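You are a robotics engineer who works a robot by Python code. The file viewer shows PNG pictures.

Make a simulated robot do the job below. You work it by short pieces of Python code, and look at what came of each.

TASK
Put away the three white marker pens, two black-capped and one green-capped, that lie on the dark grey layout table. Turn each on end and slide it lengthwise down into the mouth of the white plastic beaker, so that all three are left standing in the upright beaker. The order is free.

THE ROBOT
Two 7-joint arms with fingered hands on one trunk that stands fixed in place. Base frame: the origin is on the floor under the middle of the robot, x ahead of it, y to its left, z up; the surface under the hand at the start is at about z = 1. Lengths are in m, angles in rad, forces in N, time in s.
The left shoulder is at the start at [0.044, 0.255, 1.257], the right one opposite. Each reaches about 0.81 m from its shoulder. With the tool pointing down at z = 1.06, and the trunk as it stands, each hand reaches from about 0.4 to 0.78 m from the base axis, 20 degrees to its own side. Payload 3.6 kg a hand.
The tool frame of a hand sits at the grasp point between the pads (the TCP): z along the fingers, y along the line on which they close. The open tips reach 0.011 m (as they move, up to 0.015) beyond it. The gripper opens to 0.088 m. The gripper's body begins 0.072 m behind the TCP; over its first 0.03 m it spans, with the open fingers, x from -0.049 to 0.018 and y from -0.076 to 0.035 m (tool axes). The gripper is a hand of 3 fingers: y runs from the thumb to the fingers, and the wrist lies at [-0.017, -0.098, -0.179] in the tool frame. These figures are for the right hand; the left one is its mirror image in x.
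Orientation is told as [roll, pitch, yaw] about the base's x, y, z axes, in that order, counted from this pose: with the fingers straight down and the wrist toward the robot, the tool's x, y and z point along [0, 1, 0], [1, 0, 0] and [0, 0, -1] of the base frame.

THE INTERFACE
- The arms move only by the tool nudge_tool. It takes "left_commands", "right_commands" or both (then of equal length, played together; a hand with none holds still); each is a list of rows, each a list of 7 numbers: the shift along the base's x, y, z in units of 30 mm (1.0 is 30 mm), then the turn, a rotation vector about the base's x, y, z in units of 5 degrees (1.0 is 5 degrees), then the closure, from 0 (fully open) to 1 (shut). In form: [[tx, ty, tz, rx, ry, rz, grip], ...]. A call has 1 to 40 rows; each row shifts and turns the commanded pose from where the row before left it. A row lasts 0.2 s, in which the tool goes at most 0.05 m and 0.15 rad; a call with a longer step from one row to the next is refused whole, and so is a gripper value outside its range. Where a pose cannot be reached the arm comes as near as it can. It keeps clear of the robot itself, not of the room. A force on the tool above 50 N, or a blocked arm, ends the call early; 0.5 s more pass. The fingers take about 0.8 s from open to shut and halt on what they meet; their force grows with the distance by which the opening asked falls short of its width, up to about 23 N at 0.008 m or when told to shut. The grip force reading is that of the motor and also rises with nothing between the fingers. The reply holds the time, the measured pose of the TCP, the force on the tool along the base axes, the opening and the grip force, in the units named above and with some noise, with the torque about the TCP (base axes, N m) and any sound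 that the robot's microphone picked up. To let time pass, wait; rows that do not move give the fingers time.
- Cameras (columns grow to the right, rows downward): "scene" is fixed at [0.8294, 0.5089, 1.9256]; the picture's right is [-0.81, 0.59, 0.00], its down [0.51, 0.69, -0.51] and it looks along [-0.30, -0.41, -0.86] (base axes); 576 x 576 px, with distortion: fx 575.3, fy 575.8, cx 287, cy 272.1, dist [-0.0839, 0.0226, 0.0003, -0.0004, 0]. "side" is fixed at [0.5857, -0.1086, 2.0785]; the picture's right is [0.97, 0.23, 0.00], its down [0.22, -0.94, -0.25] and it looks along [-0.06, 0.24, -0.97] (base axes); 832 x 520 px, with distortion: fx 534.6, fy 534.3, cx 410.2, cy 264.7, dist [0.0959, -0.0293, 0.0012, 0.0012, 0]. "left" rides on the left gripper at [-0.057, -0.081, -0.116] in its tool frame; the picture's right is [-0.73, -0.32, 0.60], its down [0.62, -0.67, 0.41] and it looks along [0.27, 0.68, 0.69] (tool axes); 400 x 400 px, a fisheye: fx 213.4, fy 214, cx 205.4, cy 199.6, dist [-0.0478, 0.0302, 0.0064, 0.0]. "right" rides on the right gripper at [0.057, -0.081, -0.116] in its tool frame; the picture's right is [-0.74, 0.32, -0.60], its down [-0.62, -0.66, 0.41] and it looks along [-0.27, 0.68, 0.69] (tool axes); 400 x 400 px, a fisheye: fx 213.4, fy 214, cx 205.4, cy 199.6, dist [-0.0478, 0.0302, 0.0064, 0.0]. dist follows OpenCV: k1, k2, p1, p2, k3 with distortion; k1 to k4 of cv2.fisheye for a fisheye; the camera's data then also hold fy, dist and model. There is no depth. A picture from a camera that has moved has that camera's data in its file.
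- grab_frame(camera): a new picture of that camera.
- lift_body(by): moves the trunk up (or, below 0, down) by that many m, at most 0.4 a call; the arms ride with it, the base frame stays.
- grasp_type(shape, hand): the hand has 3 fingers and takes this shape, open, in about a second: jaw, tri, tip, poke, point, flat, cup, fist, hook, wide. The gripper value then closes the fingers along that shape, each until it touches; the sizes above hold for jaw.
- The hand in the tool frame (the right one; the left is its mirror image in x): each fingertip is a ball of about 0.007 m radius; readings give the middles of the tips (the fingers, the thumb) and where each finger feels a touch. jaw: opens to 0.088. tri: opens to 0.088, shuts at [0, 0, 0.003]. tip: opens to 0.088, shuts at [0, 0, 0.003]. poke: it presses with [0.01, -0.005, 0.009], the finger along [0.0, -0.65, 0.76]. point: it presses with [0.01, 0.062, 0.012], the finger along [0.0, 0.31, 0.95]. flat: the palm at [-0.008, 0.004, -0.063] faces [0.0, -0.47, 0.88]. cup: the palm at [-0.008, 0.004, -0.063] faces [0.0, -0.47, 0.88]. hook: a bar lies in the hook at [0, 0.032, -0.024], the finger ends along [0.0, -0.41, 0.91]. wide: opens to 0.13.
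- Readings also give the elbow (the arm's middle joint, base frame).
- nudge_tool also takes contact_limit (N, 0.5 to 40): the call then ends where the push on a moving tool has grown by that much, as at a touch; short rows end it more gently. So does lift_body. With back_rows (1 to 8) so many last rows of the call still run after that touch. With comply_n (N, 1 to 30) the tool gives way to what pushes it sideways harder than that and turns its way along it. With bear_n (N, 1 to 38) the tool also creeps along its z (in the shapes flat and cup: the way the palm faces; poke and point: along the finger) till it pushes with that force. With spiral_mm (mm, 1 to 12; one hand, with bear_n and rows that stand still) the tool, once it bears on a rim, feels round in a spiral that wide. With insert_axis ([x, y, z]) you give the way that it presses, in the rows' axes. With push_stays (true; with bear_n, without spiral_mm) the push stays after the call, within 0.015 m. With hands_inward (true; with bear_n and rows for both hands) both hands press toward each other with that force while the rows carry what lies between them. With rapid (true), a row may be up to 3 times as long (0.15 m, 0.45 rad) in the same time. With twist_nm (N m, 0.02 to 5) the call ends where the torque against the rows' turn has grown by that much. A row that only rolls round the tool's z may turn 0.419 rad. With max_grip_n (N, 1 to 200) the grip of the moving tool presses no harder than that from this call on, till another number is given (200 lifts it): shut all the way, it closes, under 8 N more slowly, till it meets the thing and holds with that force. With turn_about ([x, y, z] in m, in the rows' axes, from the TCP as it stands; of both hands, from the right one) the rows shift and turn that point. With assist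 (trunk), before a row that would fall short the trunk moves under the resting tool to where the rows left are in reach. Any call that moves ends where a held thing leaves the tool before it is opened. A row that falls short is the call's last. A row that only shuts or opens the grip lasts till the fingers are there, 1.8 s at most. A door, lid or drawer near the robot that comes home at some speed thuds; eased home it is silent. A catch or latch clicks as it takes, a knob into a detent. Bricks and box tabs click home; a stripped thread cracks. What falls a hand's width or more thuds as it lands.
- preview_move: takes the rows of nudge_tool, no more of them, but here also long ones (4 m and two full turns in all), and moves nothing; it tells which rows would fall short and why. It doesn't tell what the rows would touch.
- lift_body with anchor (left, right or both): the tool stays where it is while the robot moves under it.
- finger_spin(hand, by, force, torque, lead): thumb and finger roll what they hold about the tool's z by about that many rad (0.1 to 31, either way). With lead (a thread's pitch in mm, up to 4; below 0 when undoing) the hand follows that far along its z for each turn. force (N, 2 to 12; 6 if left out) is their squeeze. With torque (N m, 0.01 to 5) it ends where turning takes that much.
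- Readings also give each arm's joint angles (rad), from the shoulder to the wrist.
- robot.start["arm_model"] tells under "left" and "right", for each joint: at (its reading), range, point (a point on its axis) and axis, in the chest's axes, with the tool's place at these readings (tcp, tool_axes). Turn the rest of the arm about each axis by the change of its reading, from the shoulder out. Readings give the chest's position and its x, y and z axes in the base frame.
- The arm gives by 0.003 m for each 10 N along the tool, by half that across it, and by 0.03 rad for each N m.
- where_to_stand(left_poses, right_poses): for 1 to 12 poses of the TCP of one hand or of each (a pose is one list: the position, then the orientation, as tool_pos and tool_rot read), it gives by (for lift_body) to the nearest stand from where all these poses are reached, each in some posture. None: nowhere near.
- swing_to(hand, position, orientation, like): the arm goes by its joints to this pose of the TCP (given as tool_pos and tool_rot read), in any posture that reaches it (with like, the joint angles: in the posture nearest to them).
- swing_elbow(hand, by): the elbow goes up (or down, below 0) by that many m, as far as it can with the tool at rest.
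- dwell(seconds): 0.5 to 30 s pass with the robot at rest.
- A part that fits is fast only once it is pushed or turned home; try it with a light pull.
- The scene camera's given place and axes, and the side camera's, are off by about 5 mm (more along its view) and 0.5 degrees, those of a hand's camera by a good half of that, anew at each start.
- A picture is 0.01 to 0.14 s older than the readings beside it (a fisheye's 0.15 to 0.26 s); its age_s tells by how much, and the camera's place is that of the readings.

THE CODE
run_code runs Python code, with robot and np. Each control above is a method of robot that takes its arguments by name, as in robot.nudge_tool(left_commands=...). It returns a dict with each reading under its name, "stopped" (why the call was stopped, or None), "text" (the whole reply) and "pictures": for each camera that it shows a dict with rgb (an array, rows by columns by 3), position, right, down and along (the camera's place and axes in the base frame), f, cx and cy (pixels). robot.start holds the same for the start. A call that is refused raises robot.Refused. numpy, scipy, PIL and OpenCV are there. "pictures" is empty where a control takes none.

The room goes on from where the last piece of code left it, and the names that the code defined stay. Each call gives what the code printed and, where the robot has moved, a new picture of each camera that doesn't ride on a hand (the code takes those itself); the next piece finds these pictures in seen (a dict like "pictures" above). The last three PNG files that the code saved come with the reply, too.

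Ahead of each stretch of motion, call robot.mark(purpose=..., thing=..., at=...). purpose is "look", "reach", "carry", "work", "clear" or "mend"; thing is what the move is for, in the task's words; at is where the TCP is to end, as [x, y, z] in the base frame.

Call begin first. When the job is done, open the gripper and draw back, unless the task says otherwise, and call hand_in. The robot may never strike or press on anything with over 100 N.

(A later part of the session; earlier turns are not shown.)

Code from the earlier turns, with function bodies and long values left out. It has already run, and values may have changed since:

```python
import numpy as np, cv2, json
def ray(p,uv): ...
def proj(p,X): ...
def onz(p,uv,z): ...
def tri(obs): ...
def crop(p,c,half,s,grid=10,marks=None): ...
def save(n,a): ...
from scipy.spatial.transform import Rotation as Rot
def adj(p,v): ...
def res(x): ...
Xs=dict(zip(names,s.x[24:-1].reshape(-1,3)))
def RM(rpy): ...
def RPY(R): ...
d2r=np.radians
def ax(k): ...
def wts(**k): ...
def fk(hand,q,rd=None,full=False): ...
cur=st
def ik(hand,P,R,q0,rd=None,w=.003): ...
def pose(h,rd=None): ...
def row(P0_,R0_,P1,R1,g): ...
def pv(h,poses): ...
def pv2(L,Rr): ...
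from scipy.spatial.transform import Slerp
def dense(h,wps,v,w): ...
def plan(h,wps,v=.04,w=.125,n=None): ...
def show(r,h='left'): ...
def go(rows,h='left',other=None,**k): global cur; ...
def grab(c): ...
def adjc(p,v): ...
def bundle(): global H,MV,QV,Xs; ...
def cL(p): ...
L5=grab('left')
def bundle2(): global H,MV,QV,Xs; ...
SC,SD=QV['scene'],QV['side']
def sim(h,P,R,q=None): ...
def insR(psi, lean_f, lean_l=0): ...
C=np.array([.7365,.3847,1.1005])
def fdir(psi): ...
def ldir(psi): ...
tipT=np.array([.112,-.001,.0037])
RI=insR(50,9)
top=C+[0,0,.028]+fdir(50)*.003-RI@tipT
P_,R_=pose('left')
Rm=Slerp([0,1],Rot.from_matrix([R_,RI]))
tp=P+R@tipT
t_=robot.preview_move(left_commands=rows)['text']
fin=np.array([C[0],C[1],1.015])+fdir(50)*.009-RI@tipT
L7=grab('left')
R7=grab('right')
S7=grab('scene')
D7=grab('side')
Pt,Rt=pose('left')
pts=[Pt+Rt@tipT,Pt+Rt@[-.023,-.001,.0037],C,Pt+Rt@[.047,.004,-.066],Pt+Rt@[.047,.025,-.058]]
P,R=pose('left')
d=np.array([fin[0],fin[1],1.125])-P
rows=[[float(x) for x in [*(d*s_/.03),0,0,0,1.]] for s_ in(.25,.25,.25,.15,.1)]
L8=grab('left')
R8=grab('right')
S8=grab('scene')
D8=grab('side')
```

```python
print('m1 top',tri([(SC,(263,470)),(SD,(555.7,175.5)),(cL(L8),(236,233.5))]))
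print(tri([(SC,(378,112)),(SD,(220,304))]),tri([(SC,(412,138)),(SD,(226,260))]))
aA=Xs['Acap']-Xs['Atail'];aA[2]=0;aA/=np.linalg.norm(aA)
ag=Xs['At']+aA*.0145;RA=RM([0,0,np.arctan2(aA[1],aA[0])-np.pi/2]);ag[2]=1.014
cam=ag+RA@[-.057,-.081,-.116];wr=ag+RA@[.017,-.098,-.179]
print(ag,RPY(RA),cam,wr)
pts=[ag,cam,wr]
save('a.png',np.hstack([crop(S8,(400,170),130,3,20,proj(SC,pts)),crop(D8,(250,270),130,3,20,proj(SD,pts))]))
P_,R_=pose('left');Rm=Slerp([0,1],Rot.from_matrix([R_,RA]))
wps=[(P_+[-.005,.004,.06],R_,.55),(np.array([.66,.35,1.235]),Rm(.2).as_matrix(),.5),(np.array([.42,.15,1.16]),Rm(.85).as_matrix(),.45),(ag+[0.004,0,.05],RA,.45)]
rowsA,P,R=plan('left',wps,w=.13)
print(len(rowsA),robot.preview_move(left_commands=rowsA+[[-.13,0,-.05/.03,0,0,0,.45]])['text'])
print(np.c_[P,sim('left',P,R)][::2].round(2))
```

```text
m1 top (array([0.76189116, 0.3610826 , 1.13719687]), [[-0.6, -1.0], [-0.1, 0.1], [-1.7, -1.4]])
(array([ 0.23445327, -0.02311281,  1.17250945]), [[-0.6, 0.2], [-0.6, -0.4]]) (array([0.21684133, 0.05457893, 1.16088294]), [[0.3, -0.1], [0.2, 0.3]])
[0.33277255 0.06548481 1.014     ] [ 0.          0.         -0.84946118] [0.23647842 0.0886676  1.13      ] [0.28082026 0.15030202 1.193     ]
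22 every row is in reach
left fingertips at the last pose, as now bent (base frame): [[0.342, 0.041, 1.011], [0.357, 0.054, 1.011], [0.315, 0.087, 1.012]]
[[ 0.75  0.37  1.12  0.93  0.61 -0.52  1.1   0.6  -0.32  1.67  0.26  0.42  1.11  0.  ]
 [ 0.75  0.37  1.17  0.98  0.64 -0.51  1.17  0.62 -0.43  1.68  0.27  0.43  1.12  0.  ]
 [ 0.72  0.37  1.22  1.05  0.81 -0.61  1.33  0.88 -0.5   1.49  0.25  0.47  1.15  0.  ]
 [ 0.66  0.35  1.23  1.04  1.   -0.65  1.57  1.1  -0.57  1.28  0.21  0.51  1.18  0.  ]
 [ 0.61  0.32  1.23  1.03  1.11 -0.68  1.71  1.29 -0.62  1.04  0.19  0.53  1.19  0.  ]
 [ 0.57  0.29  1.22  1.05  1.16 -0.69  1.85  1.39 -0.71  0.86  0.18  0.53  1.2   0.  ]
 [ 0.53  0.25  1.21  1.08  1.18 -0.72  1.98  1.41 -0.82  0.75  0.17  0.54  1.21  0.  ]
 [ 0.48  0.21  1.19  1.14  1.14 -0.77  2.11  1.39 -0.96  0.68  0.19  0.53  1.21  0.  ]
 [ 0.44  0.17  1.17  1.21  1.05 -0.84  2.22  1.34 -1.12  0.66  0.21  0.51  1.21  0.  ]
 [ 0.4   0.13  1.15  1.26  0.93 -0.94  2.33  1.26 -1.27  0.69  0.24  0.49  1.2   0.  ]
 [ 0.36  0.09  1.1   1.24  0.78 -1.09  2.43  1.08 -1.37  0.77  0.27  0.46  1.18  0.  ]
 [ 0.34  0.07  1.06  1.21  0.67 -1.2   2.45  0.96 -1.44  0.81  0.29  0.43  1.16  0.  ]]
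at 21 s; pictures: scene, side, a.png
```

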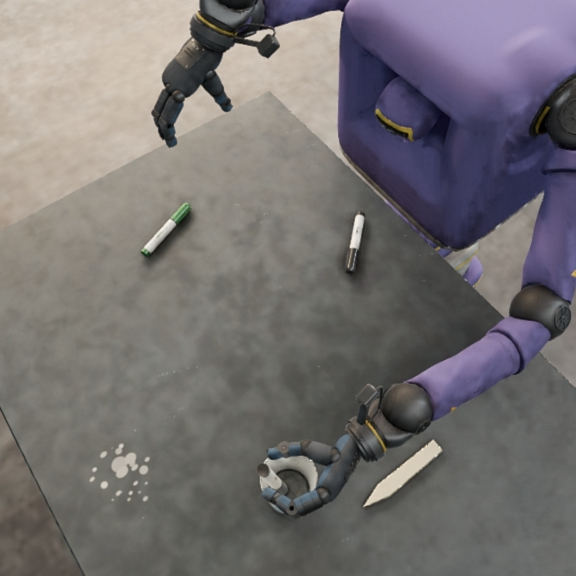

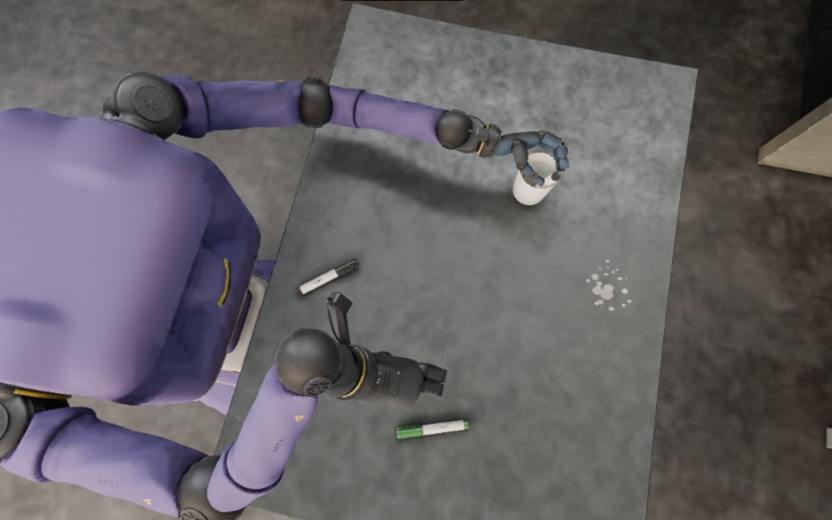

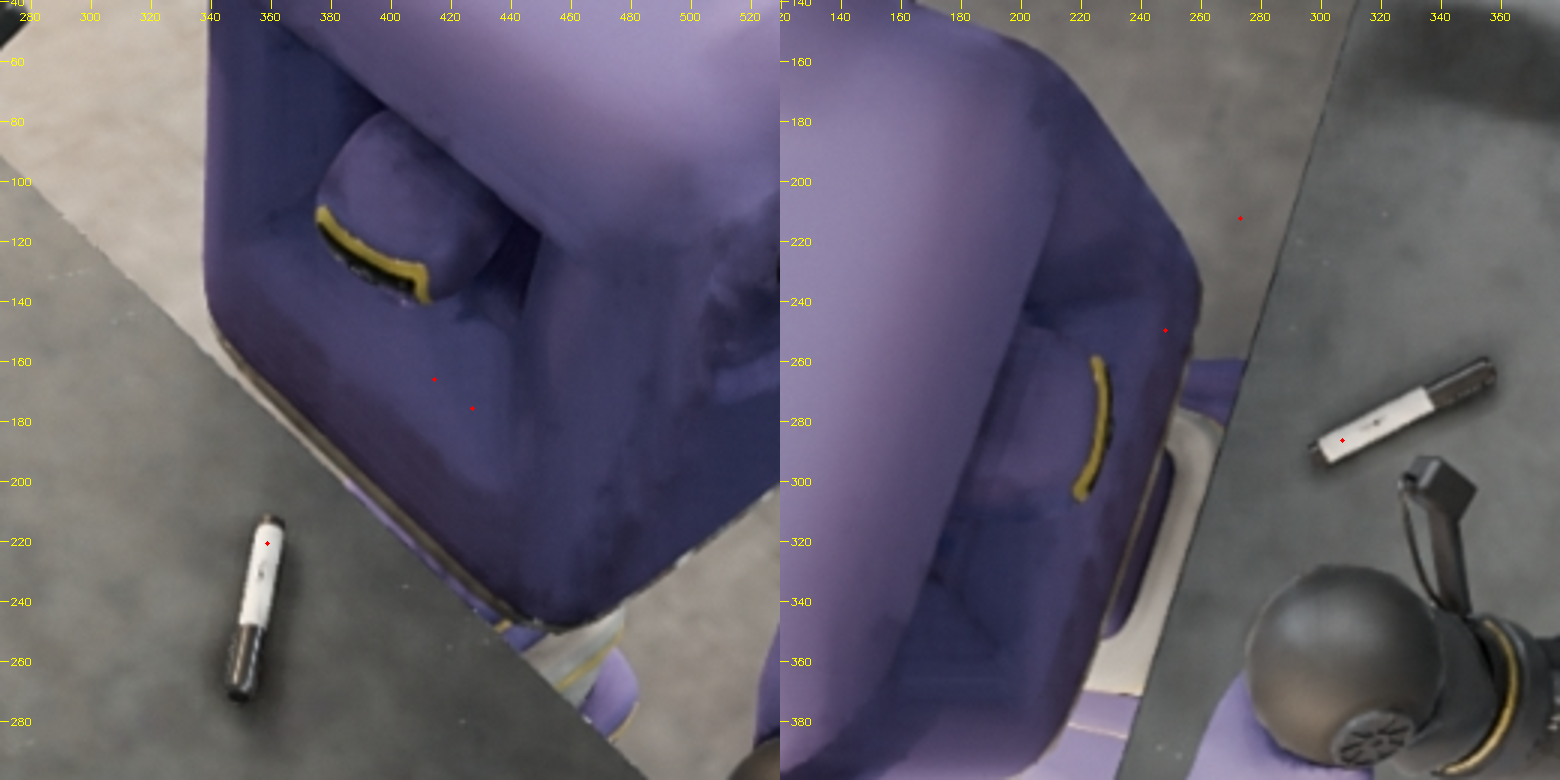

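```python
def xz(p,uvs):
    o=[]
    for uv in uvs:
        d=ray(p,uv);o.append(d[0]/d[2])
    return np.array(o)
def inter(u1,u2):
    k1,k2=xz(SC,u1),xz(SD,u2);print(k1,k2);k1=k1.mean();k2=k2.mean()
    a_,b_=SC['position'],SD['position']
    z=(b_[0]-k2*b_[2]-a_[0]+k1*a_[2])/(k1-k2);return a_[0]+k1*(z-a_[2]),z
print('lower',inter([(350,158),(390,196),(430,235)],[(257,262),(240,315),(222,365)]))
print('upper',inter([(375,55),(410,85),(445,115)],[(205,228),(188,280),(172,335)]))
for z in (1.0,1.05,1.1,1.15,1.2,1.25,1.3,1.35):
    print(z,'side silhouette x',onz(SD,(257,262),z).round(3),onz(SD,(258,232),z).round(3),onz(SD,(235,195),z).round(3),'scene',onz(SC,(390,196),z).round(3))
S8b=np.clip((S8['rgb']/255.)**.55*255,0,255).astype(np.uint8);D8b=np.clip((D8['rgb']/255.)**.55*255,0,255).astype(np.uint8)
grid=[[x,y,z] for x in(.21,) for y in(-.1,0,.1,.15) for z in(1.05,1.13,1.21,1.29)]
save('a.png',np.hstack([crop(dict(S8,rgb=S8b),(440,140),140,3,20,proj(SC,grid)),crop(dict(D8,rgb=D8b),(200,270),140,3,20,proj(SD,grid))]))
```

```text
[0.6428515  0.64355852 0.64292095] [0.34188495 0.34148597 0.34413844]
lower (np.float64(0.19057170972846948), np.float64(0.9312169525763262))
[0.9277404  0.9234315  0.92018712] [0.4586448  0.45591876 0.4491204 ]
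upper (np.float64(0.20554706874095907), np.float64(1.2484695110340276))
1.0 side silhouette x [0.215 0.094 1.   ] [0.197 0.157 1.   ] [0.126 0.226 1.   ] scene [0.234 0.049 1.   ]
1.05 side silhouette x [0.232 0.085 1.05 ] [0.215 0.145 1.05 ] [0.147 0.21  1.05 ] scene [0.267 0.074 1.05 ]
1.1 side silhouette x [0.249 0.075 1.1  ] [0.233 0.133 1.1  ] [0.168 0.195 1.1  ] scene [0.299 0.099 1.1  ]
1.15 side silhouette x [0.266 0.066 1.15 ] [0.251 0.12  1.15 ] [0.189 0.179 1.15 ] scene [0.331 0.124 1.15 ]
1.2 side silhouette x [0.283 0.056 1.2  ] [0.269 0.108 1.2  ] [0.21  0.164 1.2  ] scene [0.363 0.15  1.2  ]
1.25 side silhouette x [0.3   0.047 1.25 ] [0.287 0.096 1.25 ] [0.232 0.148 1.25 ] scene [0.395 0.175 1.25 ]
1.3 side silhouette x [0.317 0.038 1.3  ] [0.305 0.083 1.3  ] [0.253 0.133 1.3  ] scene [0.427 0.2   1.3  ]
1.35 side silhouette x [0.334 0.028 1.35 ] [0.323 0.071 1.35 ] [0.274 0.117 1.35 ] scene [0.46  0.225 1.35 ]
at 21 s; pictures: a.png
```

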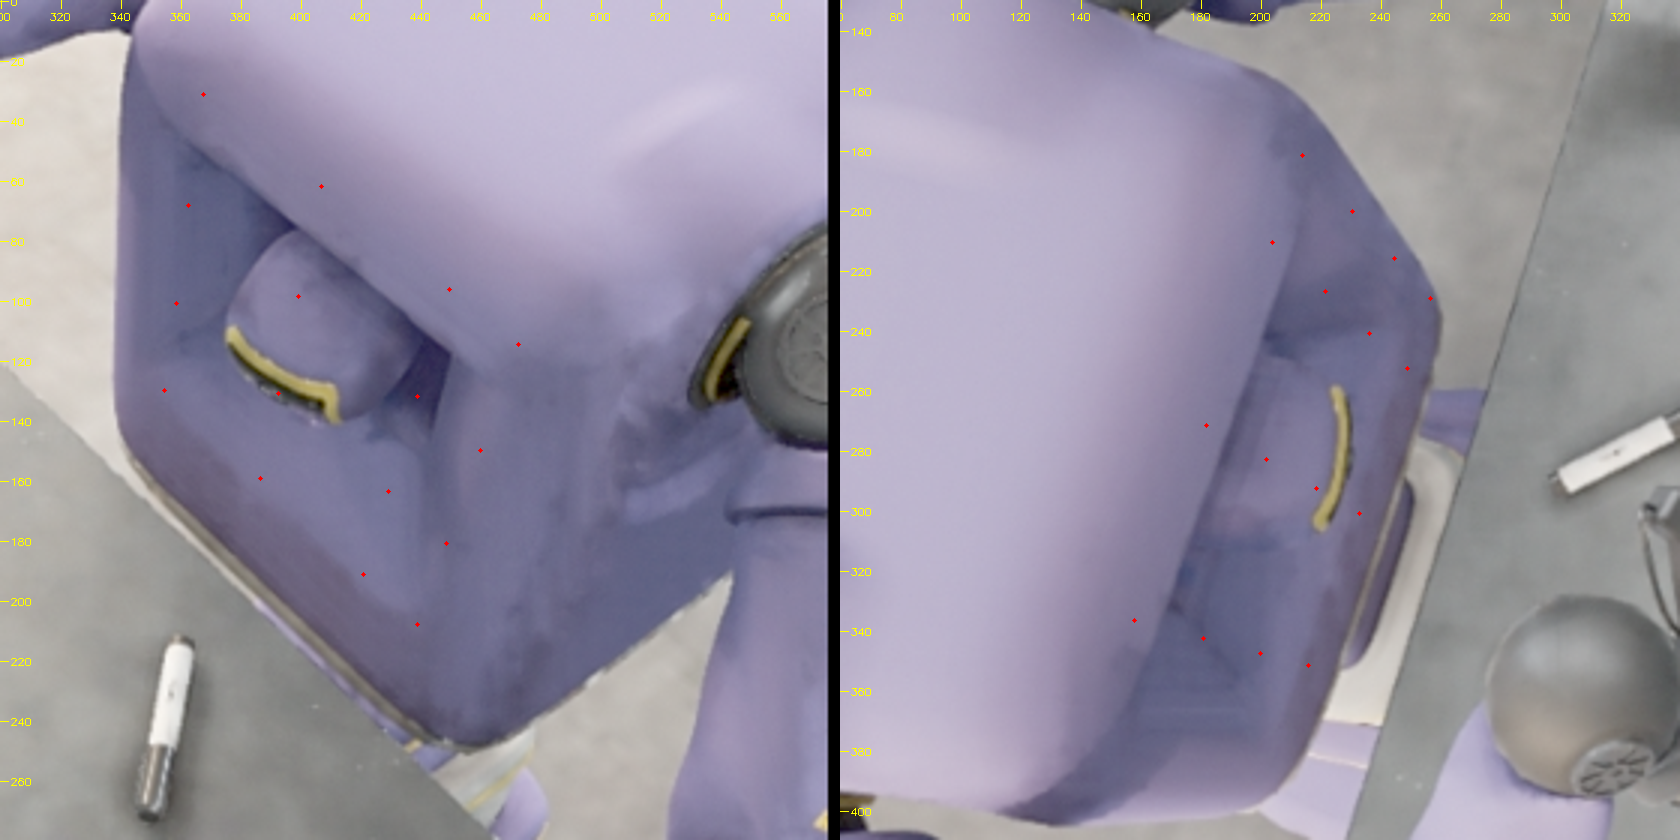

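```python
for dx in(0,.008,.016,.024,.035):
    print(dx,robot.preview_move(left_commands=rowsA+[[-.13,0,-.05/.03,0,0,0,.45],[-dx/.03,0,0,0,0,0,.45]])['text'].split('\n')[0])
```

```text
0 every row is in reach
0.008 every row is in reach
0.016 every row is in reach
0.024 every row is in reach
0.035 left hand would fall short: row 24 (row 24: joint 4 at its end (1 is at the shoulder); short by 0.009 m and 0.0 rad; the last pose is in reach with the trunk moved by 0.05 m; with assist the robot looks for a place from which the rows are in reach)
at 21 s; pictures: scene, side
```

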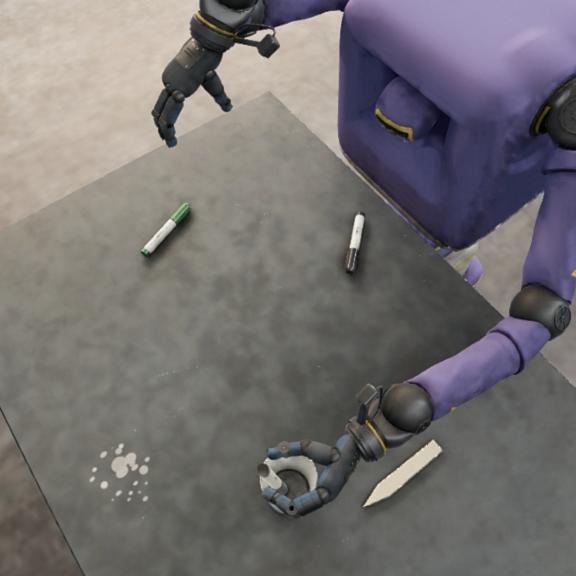

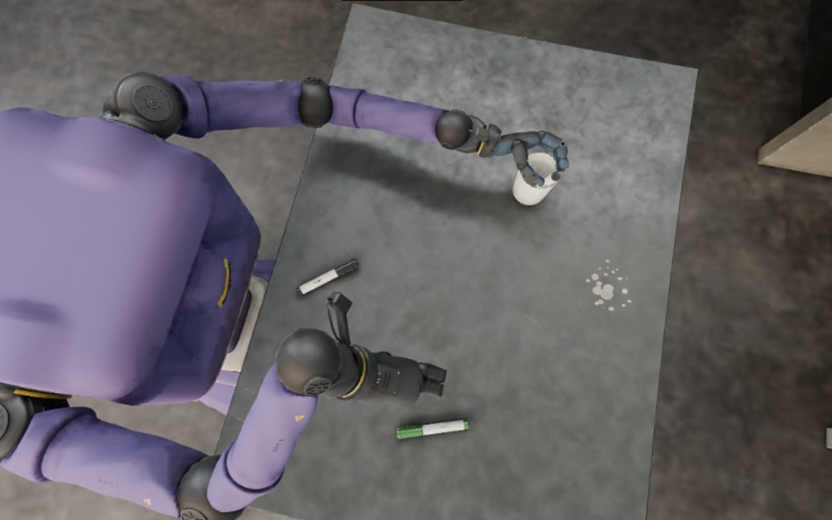

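```python
ag=Xs['At']+aA*.016;ag[2]=1.014
wps=[(P_+[-.005,.004,.06],R_,.55),(np.array([.66,.35,1.235]),Rm(.2).as_matrix(),.5),(np.array([.43,.15,1.15]),Rm(.85).as_matrix(),.45),(ag+[0.008,0.003,.04],RA,.45)]
rowsA,P,R=plan('left',wps,w=.13)
t_=robot.preview_move(left_commands=rowsA)['text'];print(t_)
robot.mark(purpose='reach',thing='second black-capped marker pen',at=[float(x) for x in ag])
go(rowsA)
L9=grab('left');S9=grab('scene');D9=grab('side')
pts=[Xs[k] for k in('At','Ac','Acap','Atail')]
save('a.png',crop(L9,(200,250),110,5,20,proj(cL(L9),pts)))
save('b.png',np.hstack([crop(S9,(400,190),100,4,20),crop(D9,(280,240),100,4,20)]))
save('c.png',np.hstack([crop(S9,(289,481),45,8,10),crop(D9,(537,178),45,8,10)]))
```

```text
every row is in reach
left fingertips at the last pose, as now bent (base frame): [[0.351, 0.045, 1.051], [0.367, 0.058, 1.051], [0.324, 0.091, 1.052]]
stopped None t 26.8
  tool_pos [0.3434, 0.0693, 1.0539]
  tool_rot [-0.005, 0.0, -0.851]
  contact_force [-0.1, 0.3, 0.1]
  moment [-0.01, 0.0, 0.02]
  width 0.0472
  grip_force 0.0
  fingertips [[-0.0093, 0.0313, 0.0026], [0.0101, 0.0313, 0.0035], [0.0005, -0.0313, 0.0025]]
  joint angles [1.241, 0.698, -1.257, 2.431, 0.949, -1.37, 0.799]
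  elbow [0.2839, 0.4329, 1.1634]
  ["left joints allow a turn about the tool's z of: [3.84, -0.175]", 'chest position: [0.0286, 0.0012, 1.2577]']
at 27 s; pictures: scene, side, a.png, b.png, c.png
```

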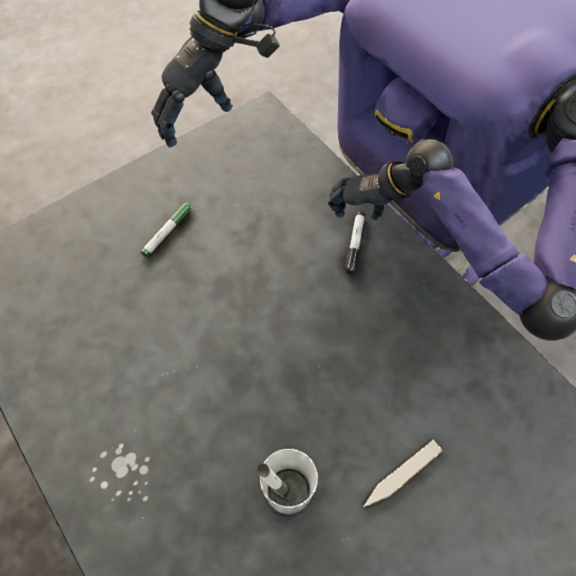

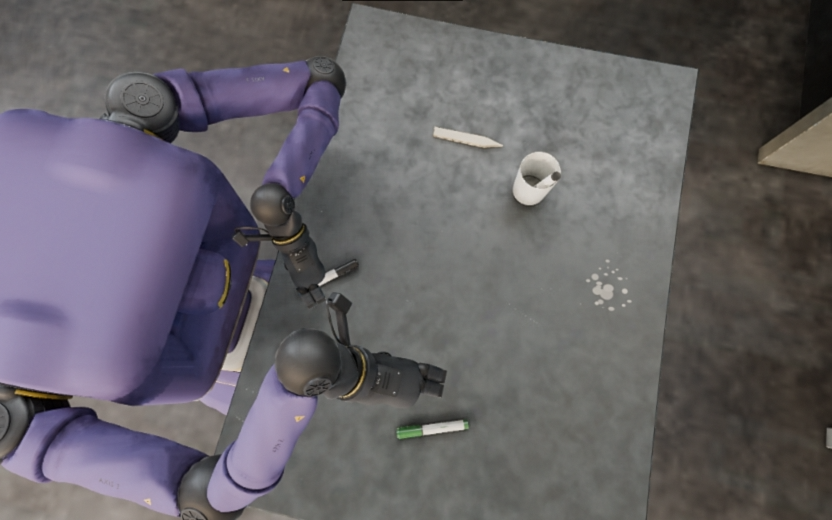

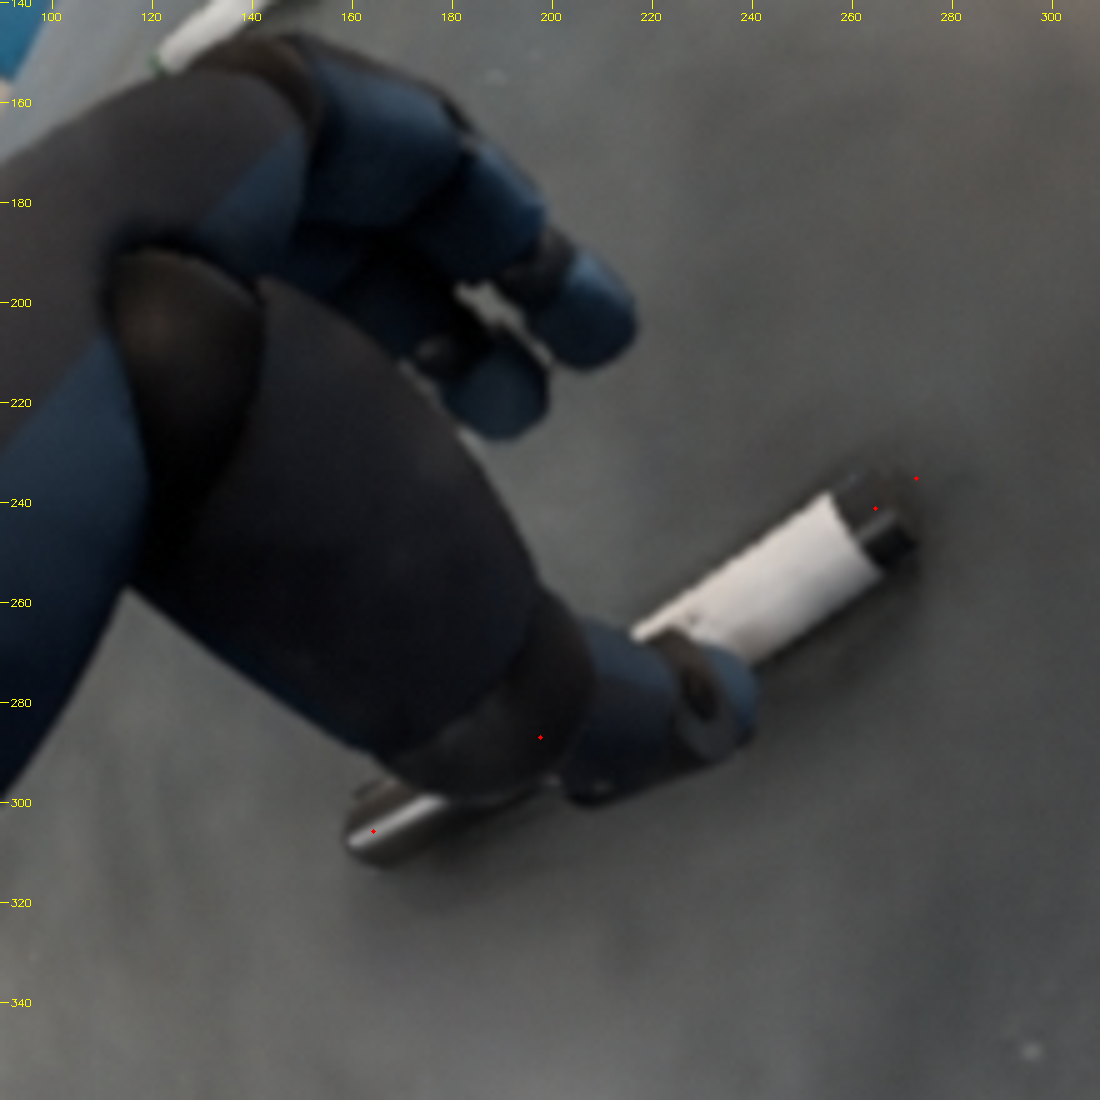

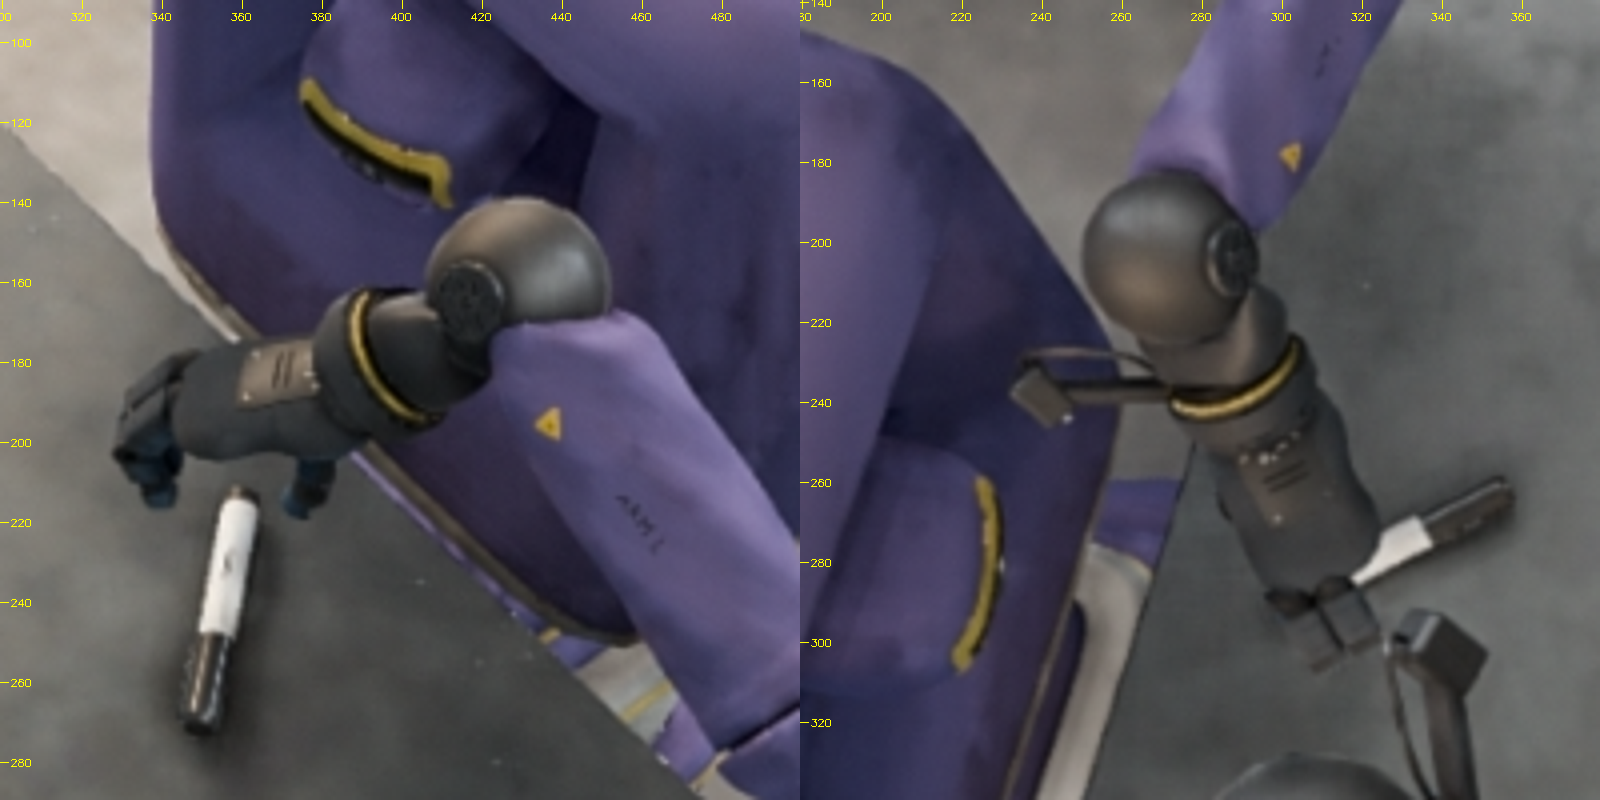

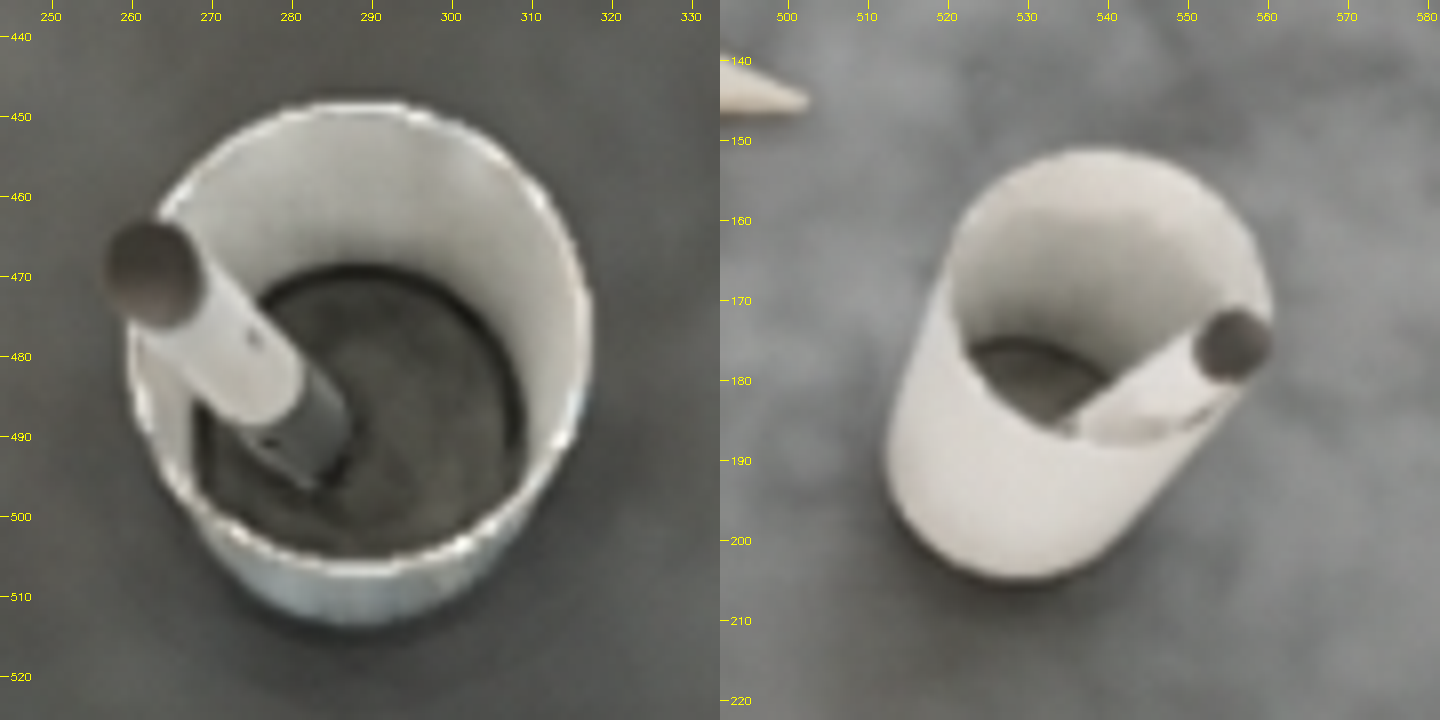

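```python
At=onz(cL(L9),(260.5,246.5),1.009);Acap=onz(cL(L9),(164,305.5),1.009)
print(At,Acap,np.degrees(np.arctan2(*(Acap-At)[[1,0]])),np.linalg.norm(Acap-At))
aA=(Acap-At)/np.linalg.norm(Acap-At)
ag=At+aA*.0135;print(ag)
RA=RM([0,0,(np.arctan2(aA[1],aA[0])+d2r(41.4))/2-np.pi/2])
def descend(h,tgt,RT,g_,cl=2.5):
    P,R=pose(h);n=int(np.ceil((P[2]-tgt[2])/.0047))
    lat=np.zeros(n);k=max(2,n//2);lat[:k]=1/k
    rv=Rot.from_matrix(RT@R.T).as_rotvec()/d2r(5)
    rows=[[float(x) for x in [(tgt-P)[0]*l/.03,(tgt-P)[1]*l/.03,(tgt-P)[2]/n/.03,*(rv*l),g_]] for l in lat]
    return go(rows,h,contact_limit=cl)
descend('left',np.array([ag[0],ag[1],1.0138]),RA,.45)
L10=grab('left')
save('a.png',crop(L10,(200,250),110,5,20,proj(cL(L10),[At,Acap])))
```

```text
[0.32499597 0.06057275 1.009     ] [0.41844291 0.13997437 1.009     ] 40.35446899380785 0.12262523001938862
[0.33528369 0.0693142  1.009     ]
stopped None t 29.1
  tool_pos [0.334, 0.0719, 1.0141]
  tool_rot [0.002, 0.002, -0.861]
  contact_force [0.7, 1.2, 1.2]
  moment [0.01, 0.0, 0.01]
  width 0.0472
  grip_force 0.0
  fingertips [[-0.0093, 0.0313, 0.0026], [0.0101, 0.0313, 0.0035], [0.0005, -0.0313, 0.0025]]
  joint angles [1.148, 0.726, -1.344, 2.436, 0.799, -1.309, 0.791]
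  elbow [0.2698, 0.4415, 1.1468]
  ["left joints allow a turn about the tool's z of: [4.014, -0.349]", 'chest position: [0.0281, 0.001, 1.2589]']
at 29 s; pictures: scene, side, a.png
```

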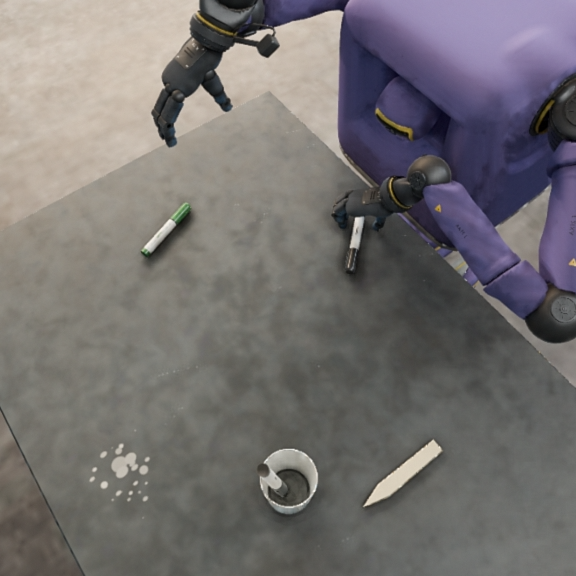

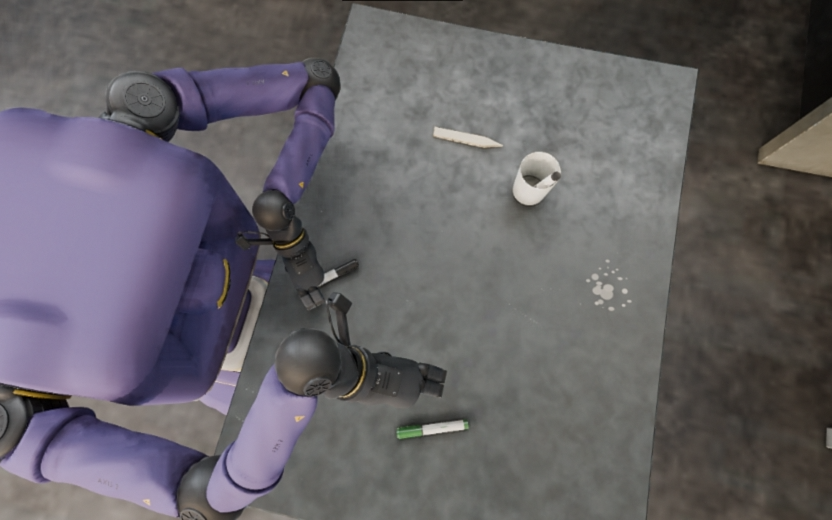

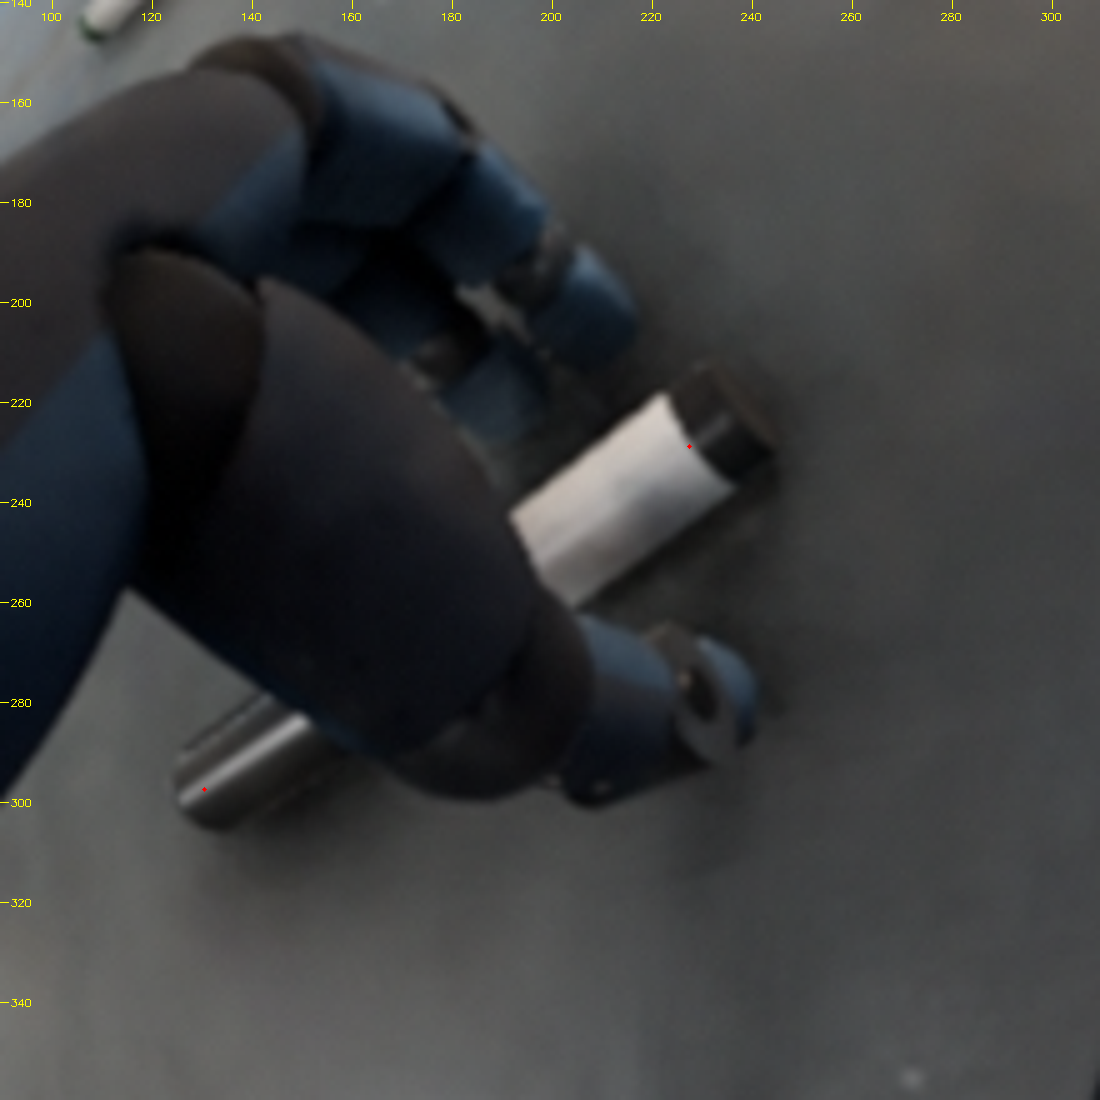

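```python
go([[0,0,0,0,0,0,1.]],max_grip_n=16)
L11=grab('left')
save('a.png',np.hstack([crop(L11,(190,250),90,4,20),crop(L5,(190,250),90,4,20)]))
print(onz(SC,(281.5,490),1.008)-C)
```

```text
stopped None t 31.0
  tool_pos [0.3338, 0.0721, 1.0141]
  tool_rot [0.002, 0.002, -0.861]
  contact_force [0.9, 0.5, 0.2]
  moment [0.01, 0.03, -0.01]
  width 0.0113
  grip_force 16.0
  fingertips [[-0.0097, 0.011, 0.0031], [0.0098, 0.0111, 0.0031], [-0.0002, -0.017, 0.0031]]
  joint angles [1.148, 0.726, -1.344, 2.436, 0.799, -1.309, 0.791]
  elbow [0.2698, 0.4415, 1.1468]
  ['left_touch: [[-0.0107, 0.0052, 0.0037], [0.0092, 0.0044, 0.0042], [0.0002, -0.0112, 0.004]]', "left joints allow a turn about the tool's z of: [4.014, -0.349]", 'chest position: [0.0281, 0.001, 1.2588]']
[ 0.00912623 -0.00555347 -0.0925    ]
at 31 s; pictures: scene, side, a.png
```

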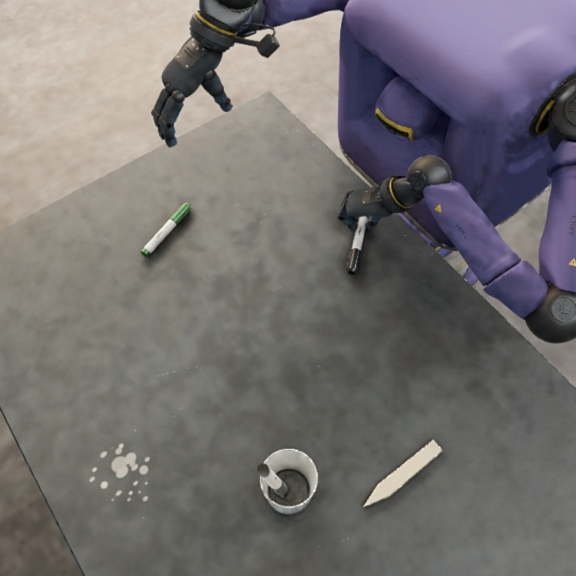

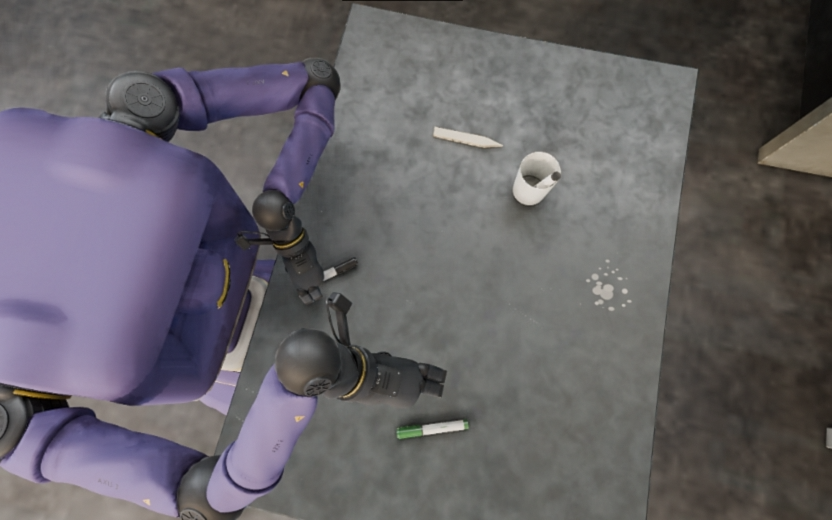

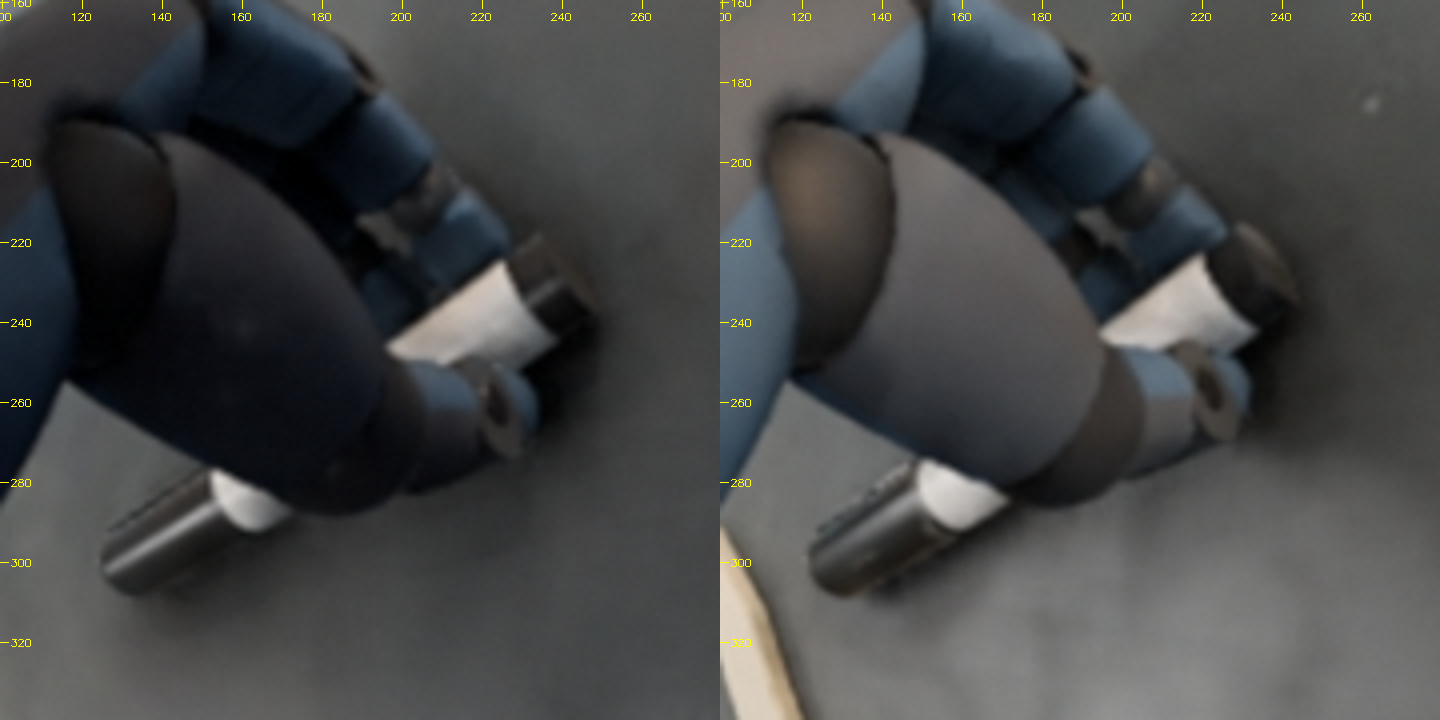

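```python
tipT=np.array([.1105,-.003,.004])
F,Lf=fdir(50),ldir(50)
RI=insR(50,5,-7.5);print((-RI[:,0])@F,(-RI[:,0])@Lf)
top=C+[0,0,.028]+F*-.005+Lf*-.008-RI@tipT
P_,R_=pose('left');Rm=Slerp([0,1],Rot.from_matrix([R_,RI]))
wps=[(P_+[.012,.006,.04],R_,1),(np.array([.43,.15,1.15]),Rm(.2).as_matrix(),1),(top+[-.07,-.035,.014],Rm(.83).as_matrix(),1),(top,RI,1)]
rows,P,R=plan('left',wps,w=.125)
rr,_,_=plan('right',[([.47,-.38,1.28],RM([0,0,0]),0)],n=14)
rr=rr+[[0.]*7]*(len(rows)-len(rr))
tp=P+R@tipT;d=np.linalg.norm(tp[:,:2]-C[:2],axis=1)
print(len(rows),np.c_[tp,d,sim('left',P,R)][::2].round(3))
t_=robot.preview_move(left_commands=rows,right_commands=rr)['text'];print(t_)
if 'every row' in t_ and (tp[d<.07,2]>1.12).all() and tp[:,2].min()>1.005:
    robot.mark(purpose='carry',thing='second black-capped marker pen',at=[float(x) for x in top-[0,0,.112]])
    go(rows,other=rr)
    L12=grab('left');S12=grab('scene');D12=grab('side')
    Pt,Rt=pose('left');pts=[Pt+Rt@tipT,Pt+Rt@[-.0245,-.003,.004],C]
    save('a.png',crop(L12,(150,280),110,4,20,proj(cL(L12),pts)))
    save('b.png',np.hstack([crop(S12,(300,460),60,6,20,proj(SC,pts)),crop(D12,(530,160),60,6,20,proj(SD,pts))]))
```

```text
0.08690693124801324 -0.1303603968720197
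20 [[ 0.416  0.146  1.01   0.4    1.149  0.727 -1.343  2.434  0.805 -1.306  0.787  0.27   0.441  1.147  0.   ]
 [ 0.428  0.153  1.052  0.385  1.245  0.742 -1.257  2.426  0.971 -1.333  0.765  0.278  0.445  1.173  0.   ]
 [ 0.46   0.197  1.098  0.334  1.27   0.921 -1.086  2.378  1.136 -1.185  0.746  0.245  0.487  1.197  0.   ]
 [ 0.497  0.244  1.124  0.278  1.243  1.065 -0.975  2.263  1.258 -1.007  0.702  0.21   0.516  1.208  0.   ]
 [ 0.526  0.282  1.137  0.234  1.192  1.151 -0.906  2.153  1.31  -0.835  0.738  0.186  0.53   1.212  0.   ]
 [ 0.555  0.314  1.146  0.195  1.147  1.189 -0.856  2.038  1.326 -0.687  0.822  0.174  0.536  1.212  0.   ]
 [ 0.585  0.341  1.153  0.158  1.106  1.183 -0.814  1.92   1.275 -0.566  0.972  0.173  0.535  1.207  0.   ]
 [ 0.618  0.361  1.155  0.121  1.055  1.126 -0.751  1.797  1.13  -0.487  1.194  0.183  0.527  1.193  0.   ]
 [ 0.655  0.374  1.151  0.082  0.987  1.001 -0.635  1.659  0.91  -0.467  1.435  0.204  0.508  1.167  0.   ]
 [ 0.699  0.38   1.139  0.037  0.942  0.806 -0.492  1.485  0.666 -0.471  1.619  0.235  0.47   1.134  0.   ]
 [ 0.728  0.382  1.128  0.009  0.943  0.673 -0.407  1.358  0.523 -0.458  1.698  0.255  0.44   1.119  0.   ]]
every row is in reach
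left fingertips at the last pose, as now bent (base frame): [[0.734, 0.373, 1.249], [0.734, 0.376, 1.23], [0.716, 0.353, 1.236]]
right fingertips at the last pose, as now bent (base frame): [[0.519, -0.371, 1.277], [0.519, -0.391, 1.277], [0.417, -0.381, 1.279]]
stopped None t 36.3
  tool_pos [0.727, 0.3676, 1.2367]
  tool_rot [-1.477, -0.125, 0.869]
  contact_force [0.4, 1.1, -0.2]
  moment [-0.01, -0.01, 0.02]
  width 0.0085
  grip_force 16.2
  fingertips [[-0.0099, 0.0102, 0.0031], [0.0094, 0.01, 0.0031], [0.0001, -0.0155, 0.0033]]
  joint angles [0.948, 0.677, -0.433, 1.346, 0.499, -0.447, 1.731]
  elbow [0.2531, 0.4391, 1.1259]
  ['left_touch: [[-0.0108, 0.0058, 0.0051], [0.0094, 0.0052, 0.0049], [0.0001, -0.0097, 0.0038]]', "left joints allow a turn about the tool's z of: [1.222, -1.745]", "right joints allow a turn about the tool's z of: [2.269, -1.92]", 'chest position: [0.0264, -0.0003, 1.2624]']
at 36 s; pictures: scene, side, a.png, b.png
```

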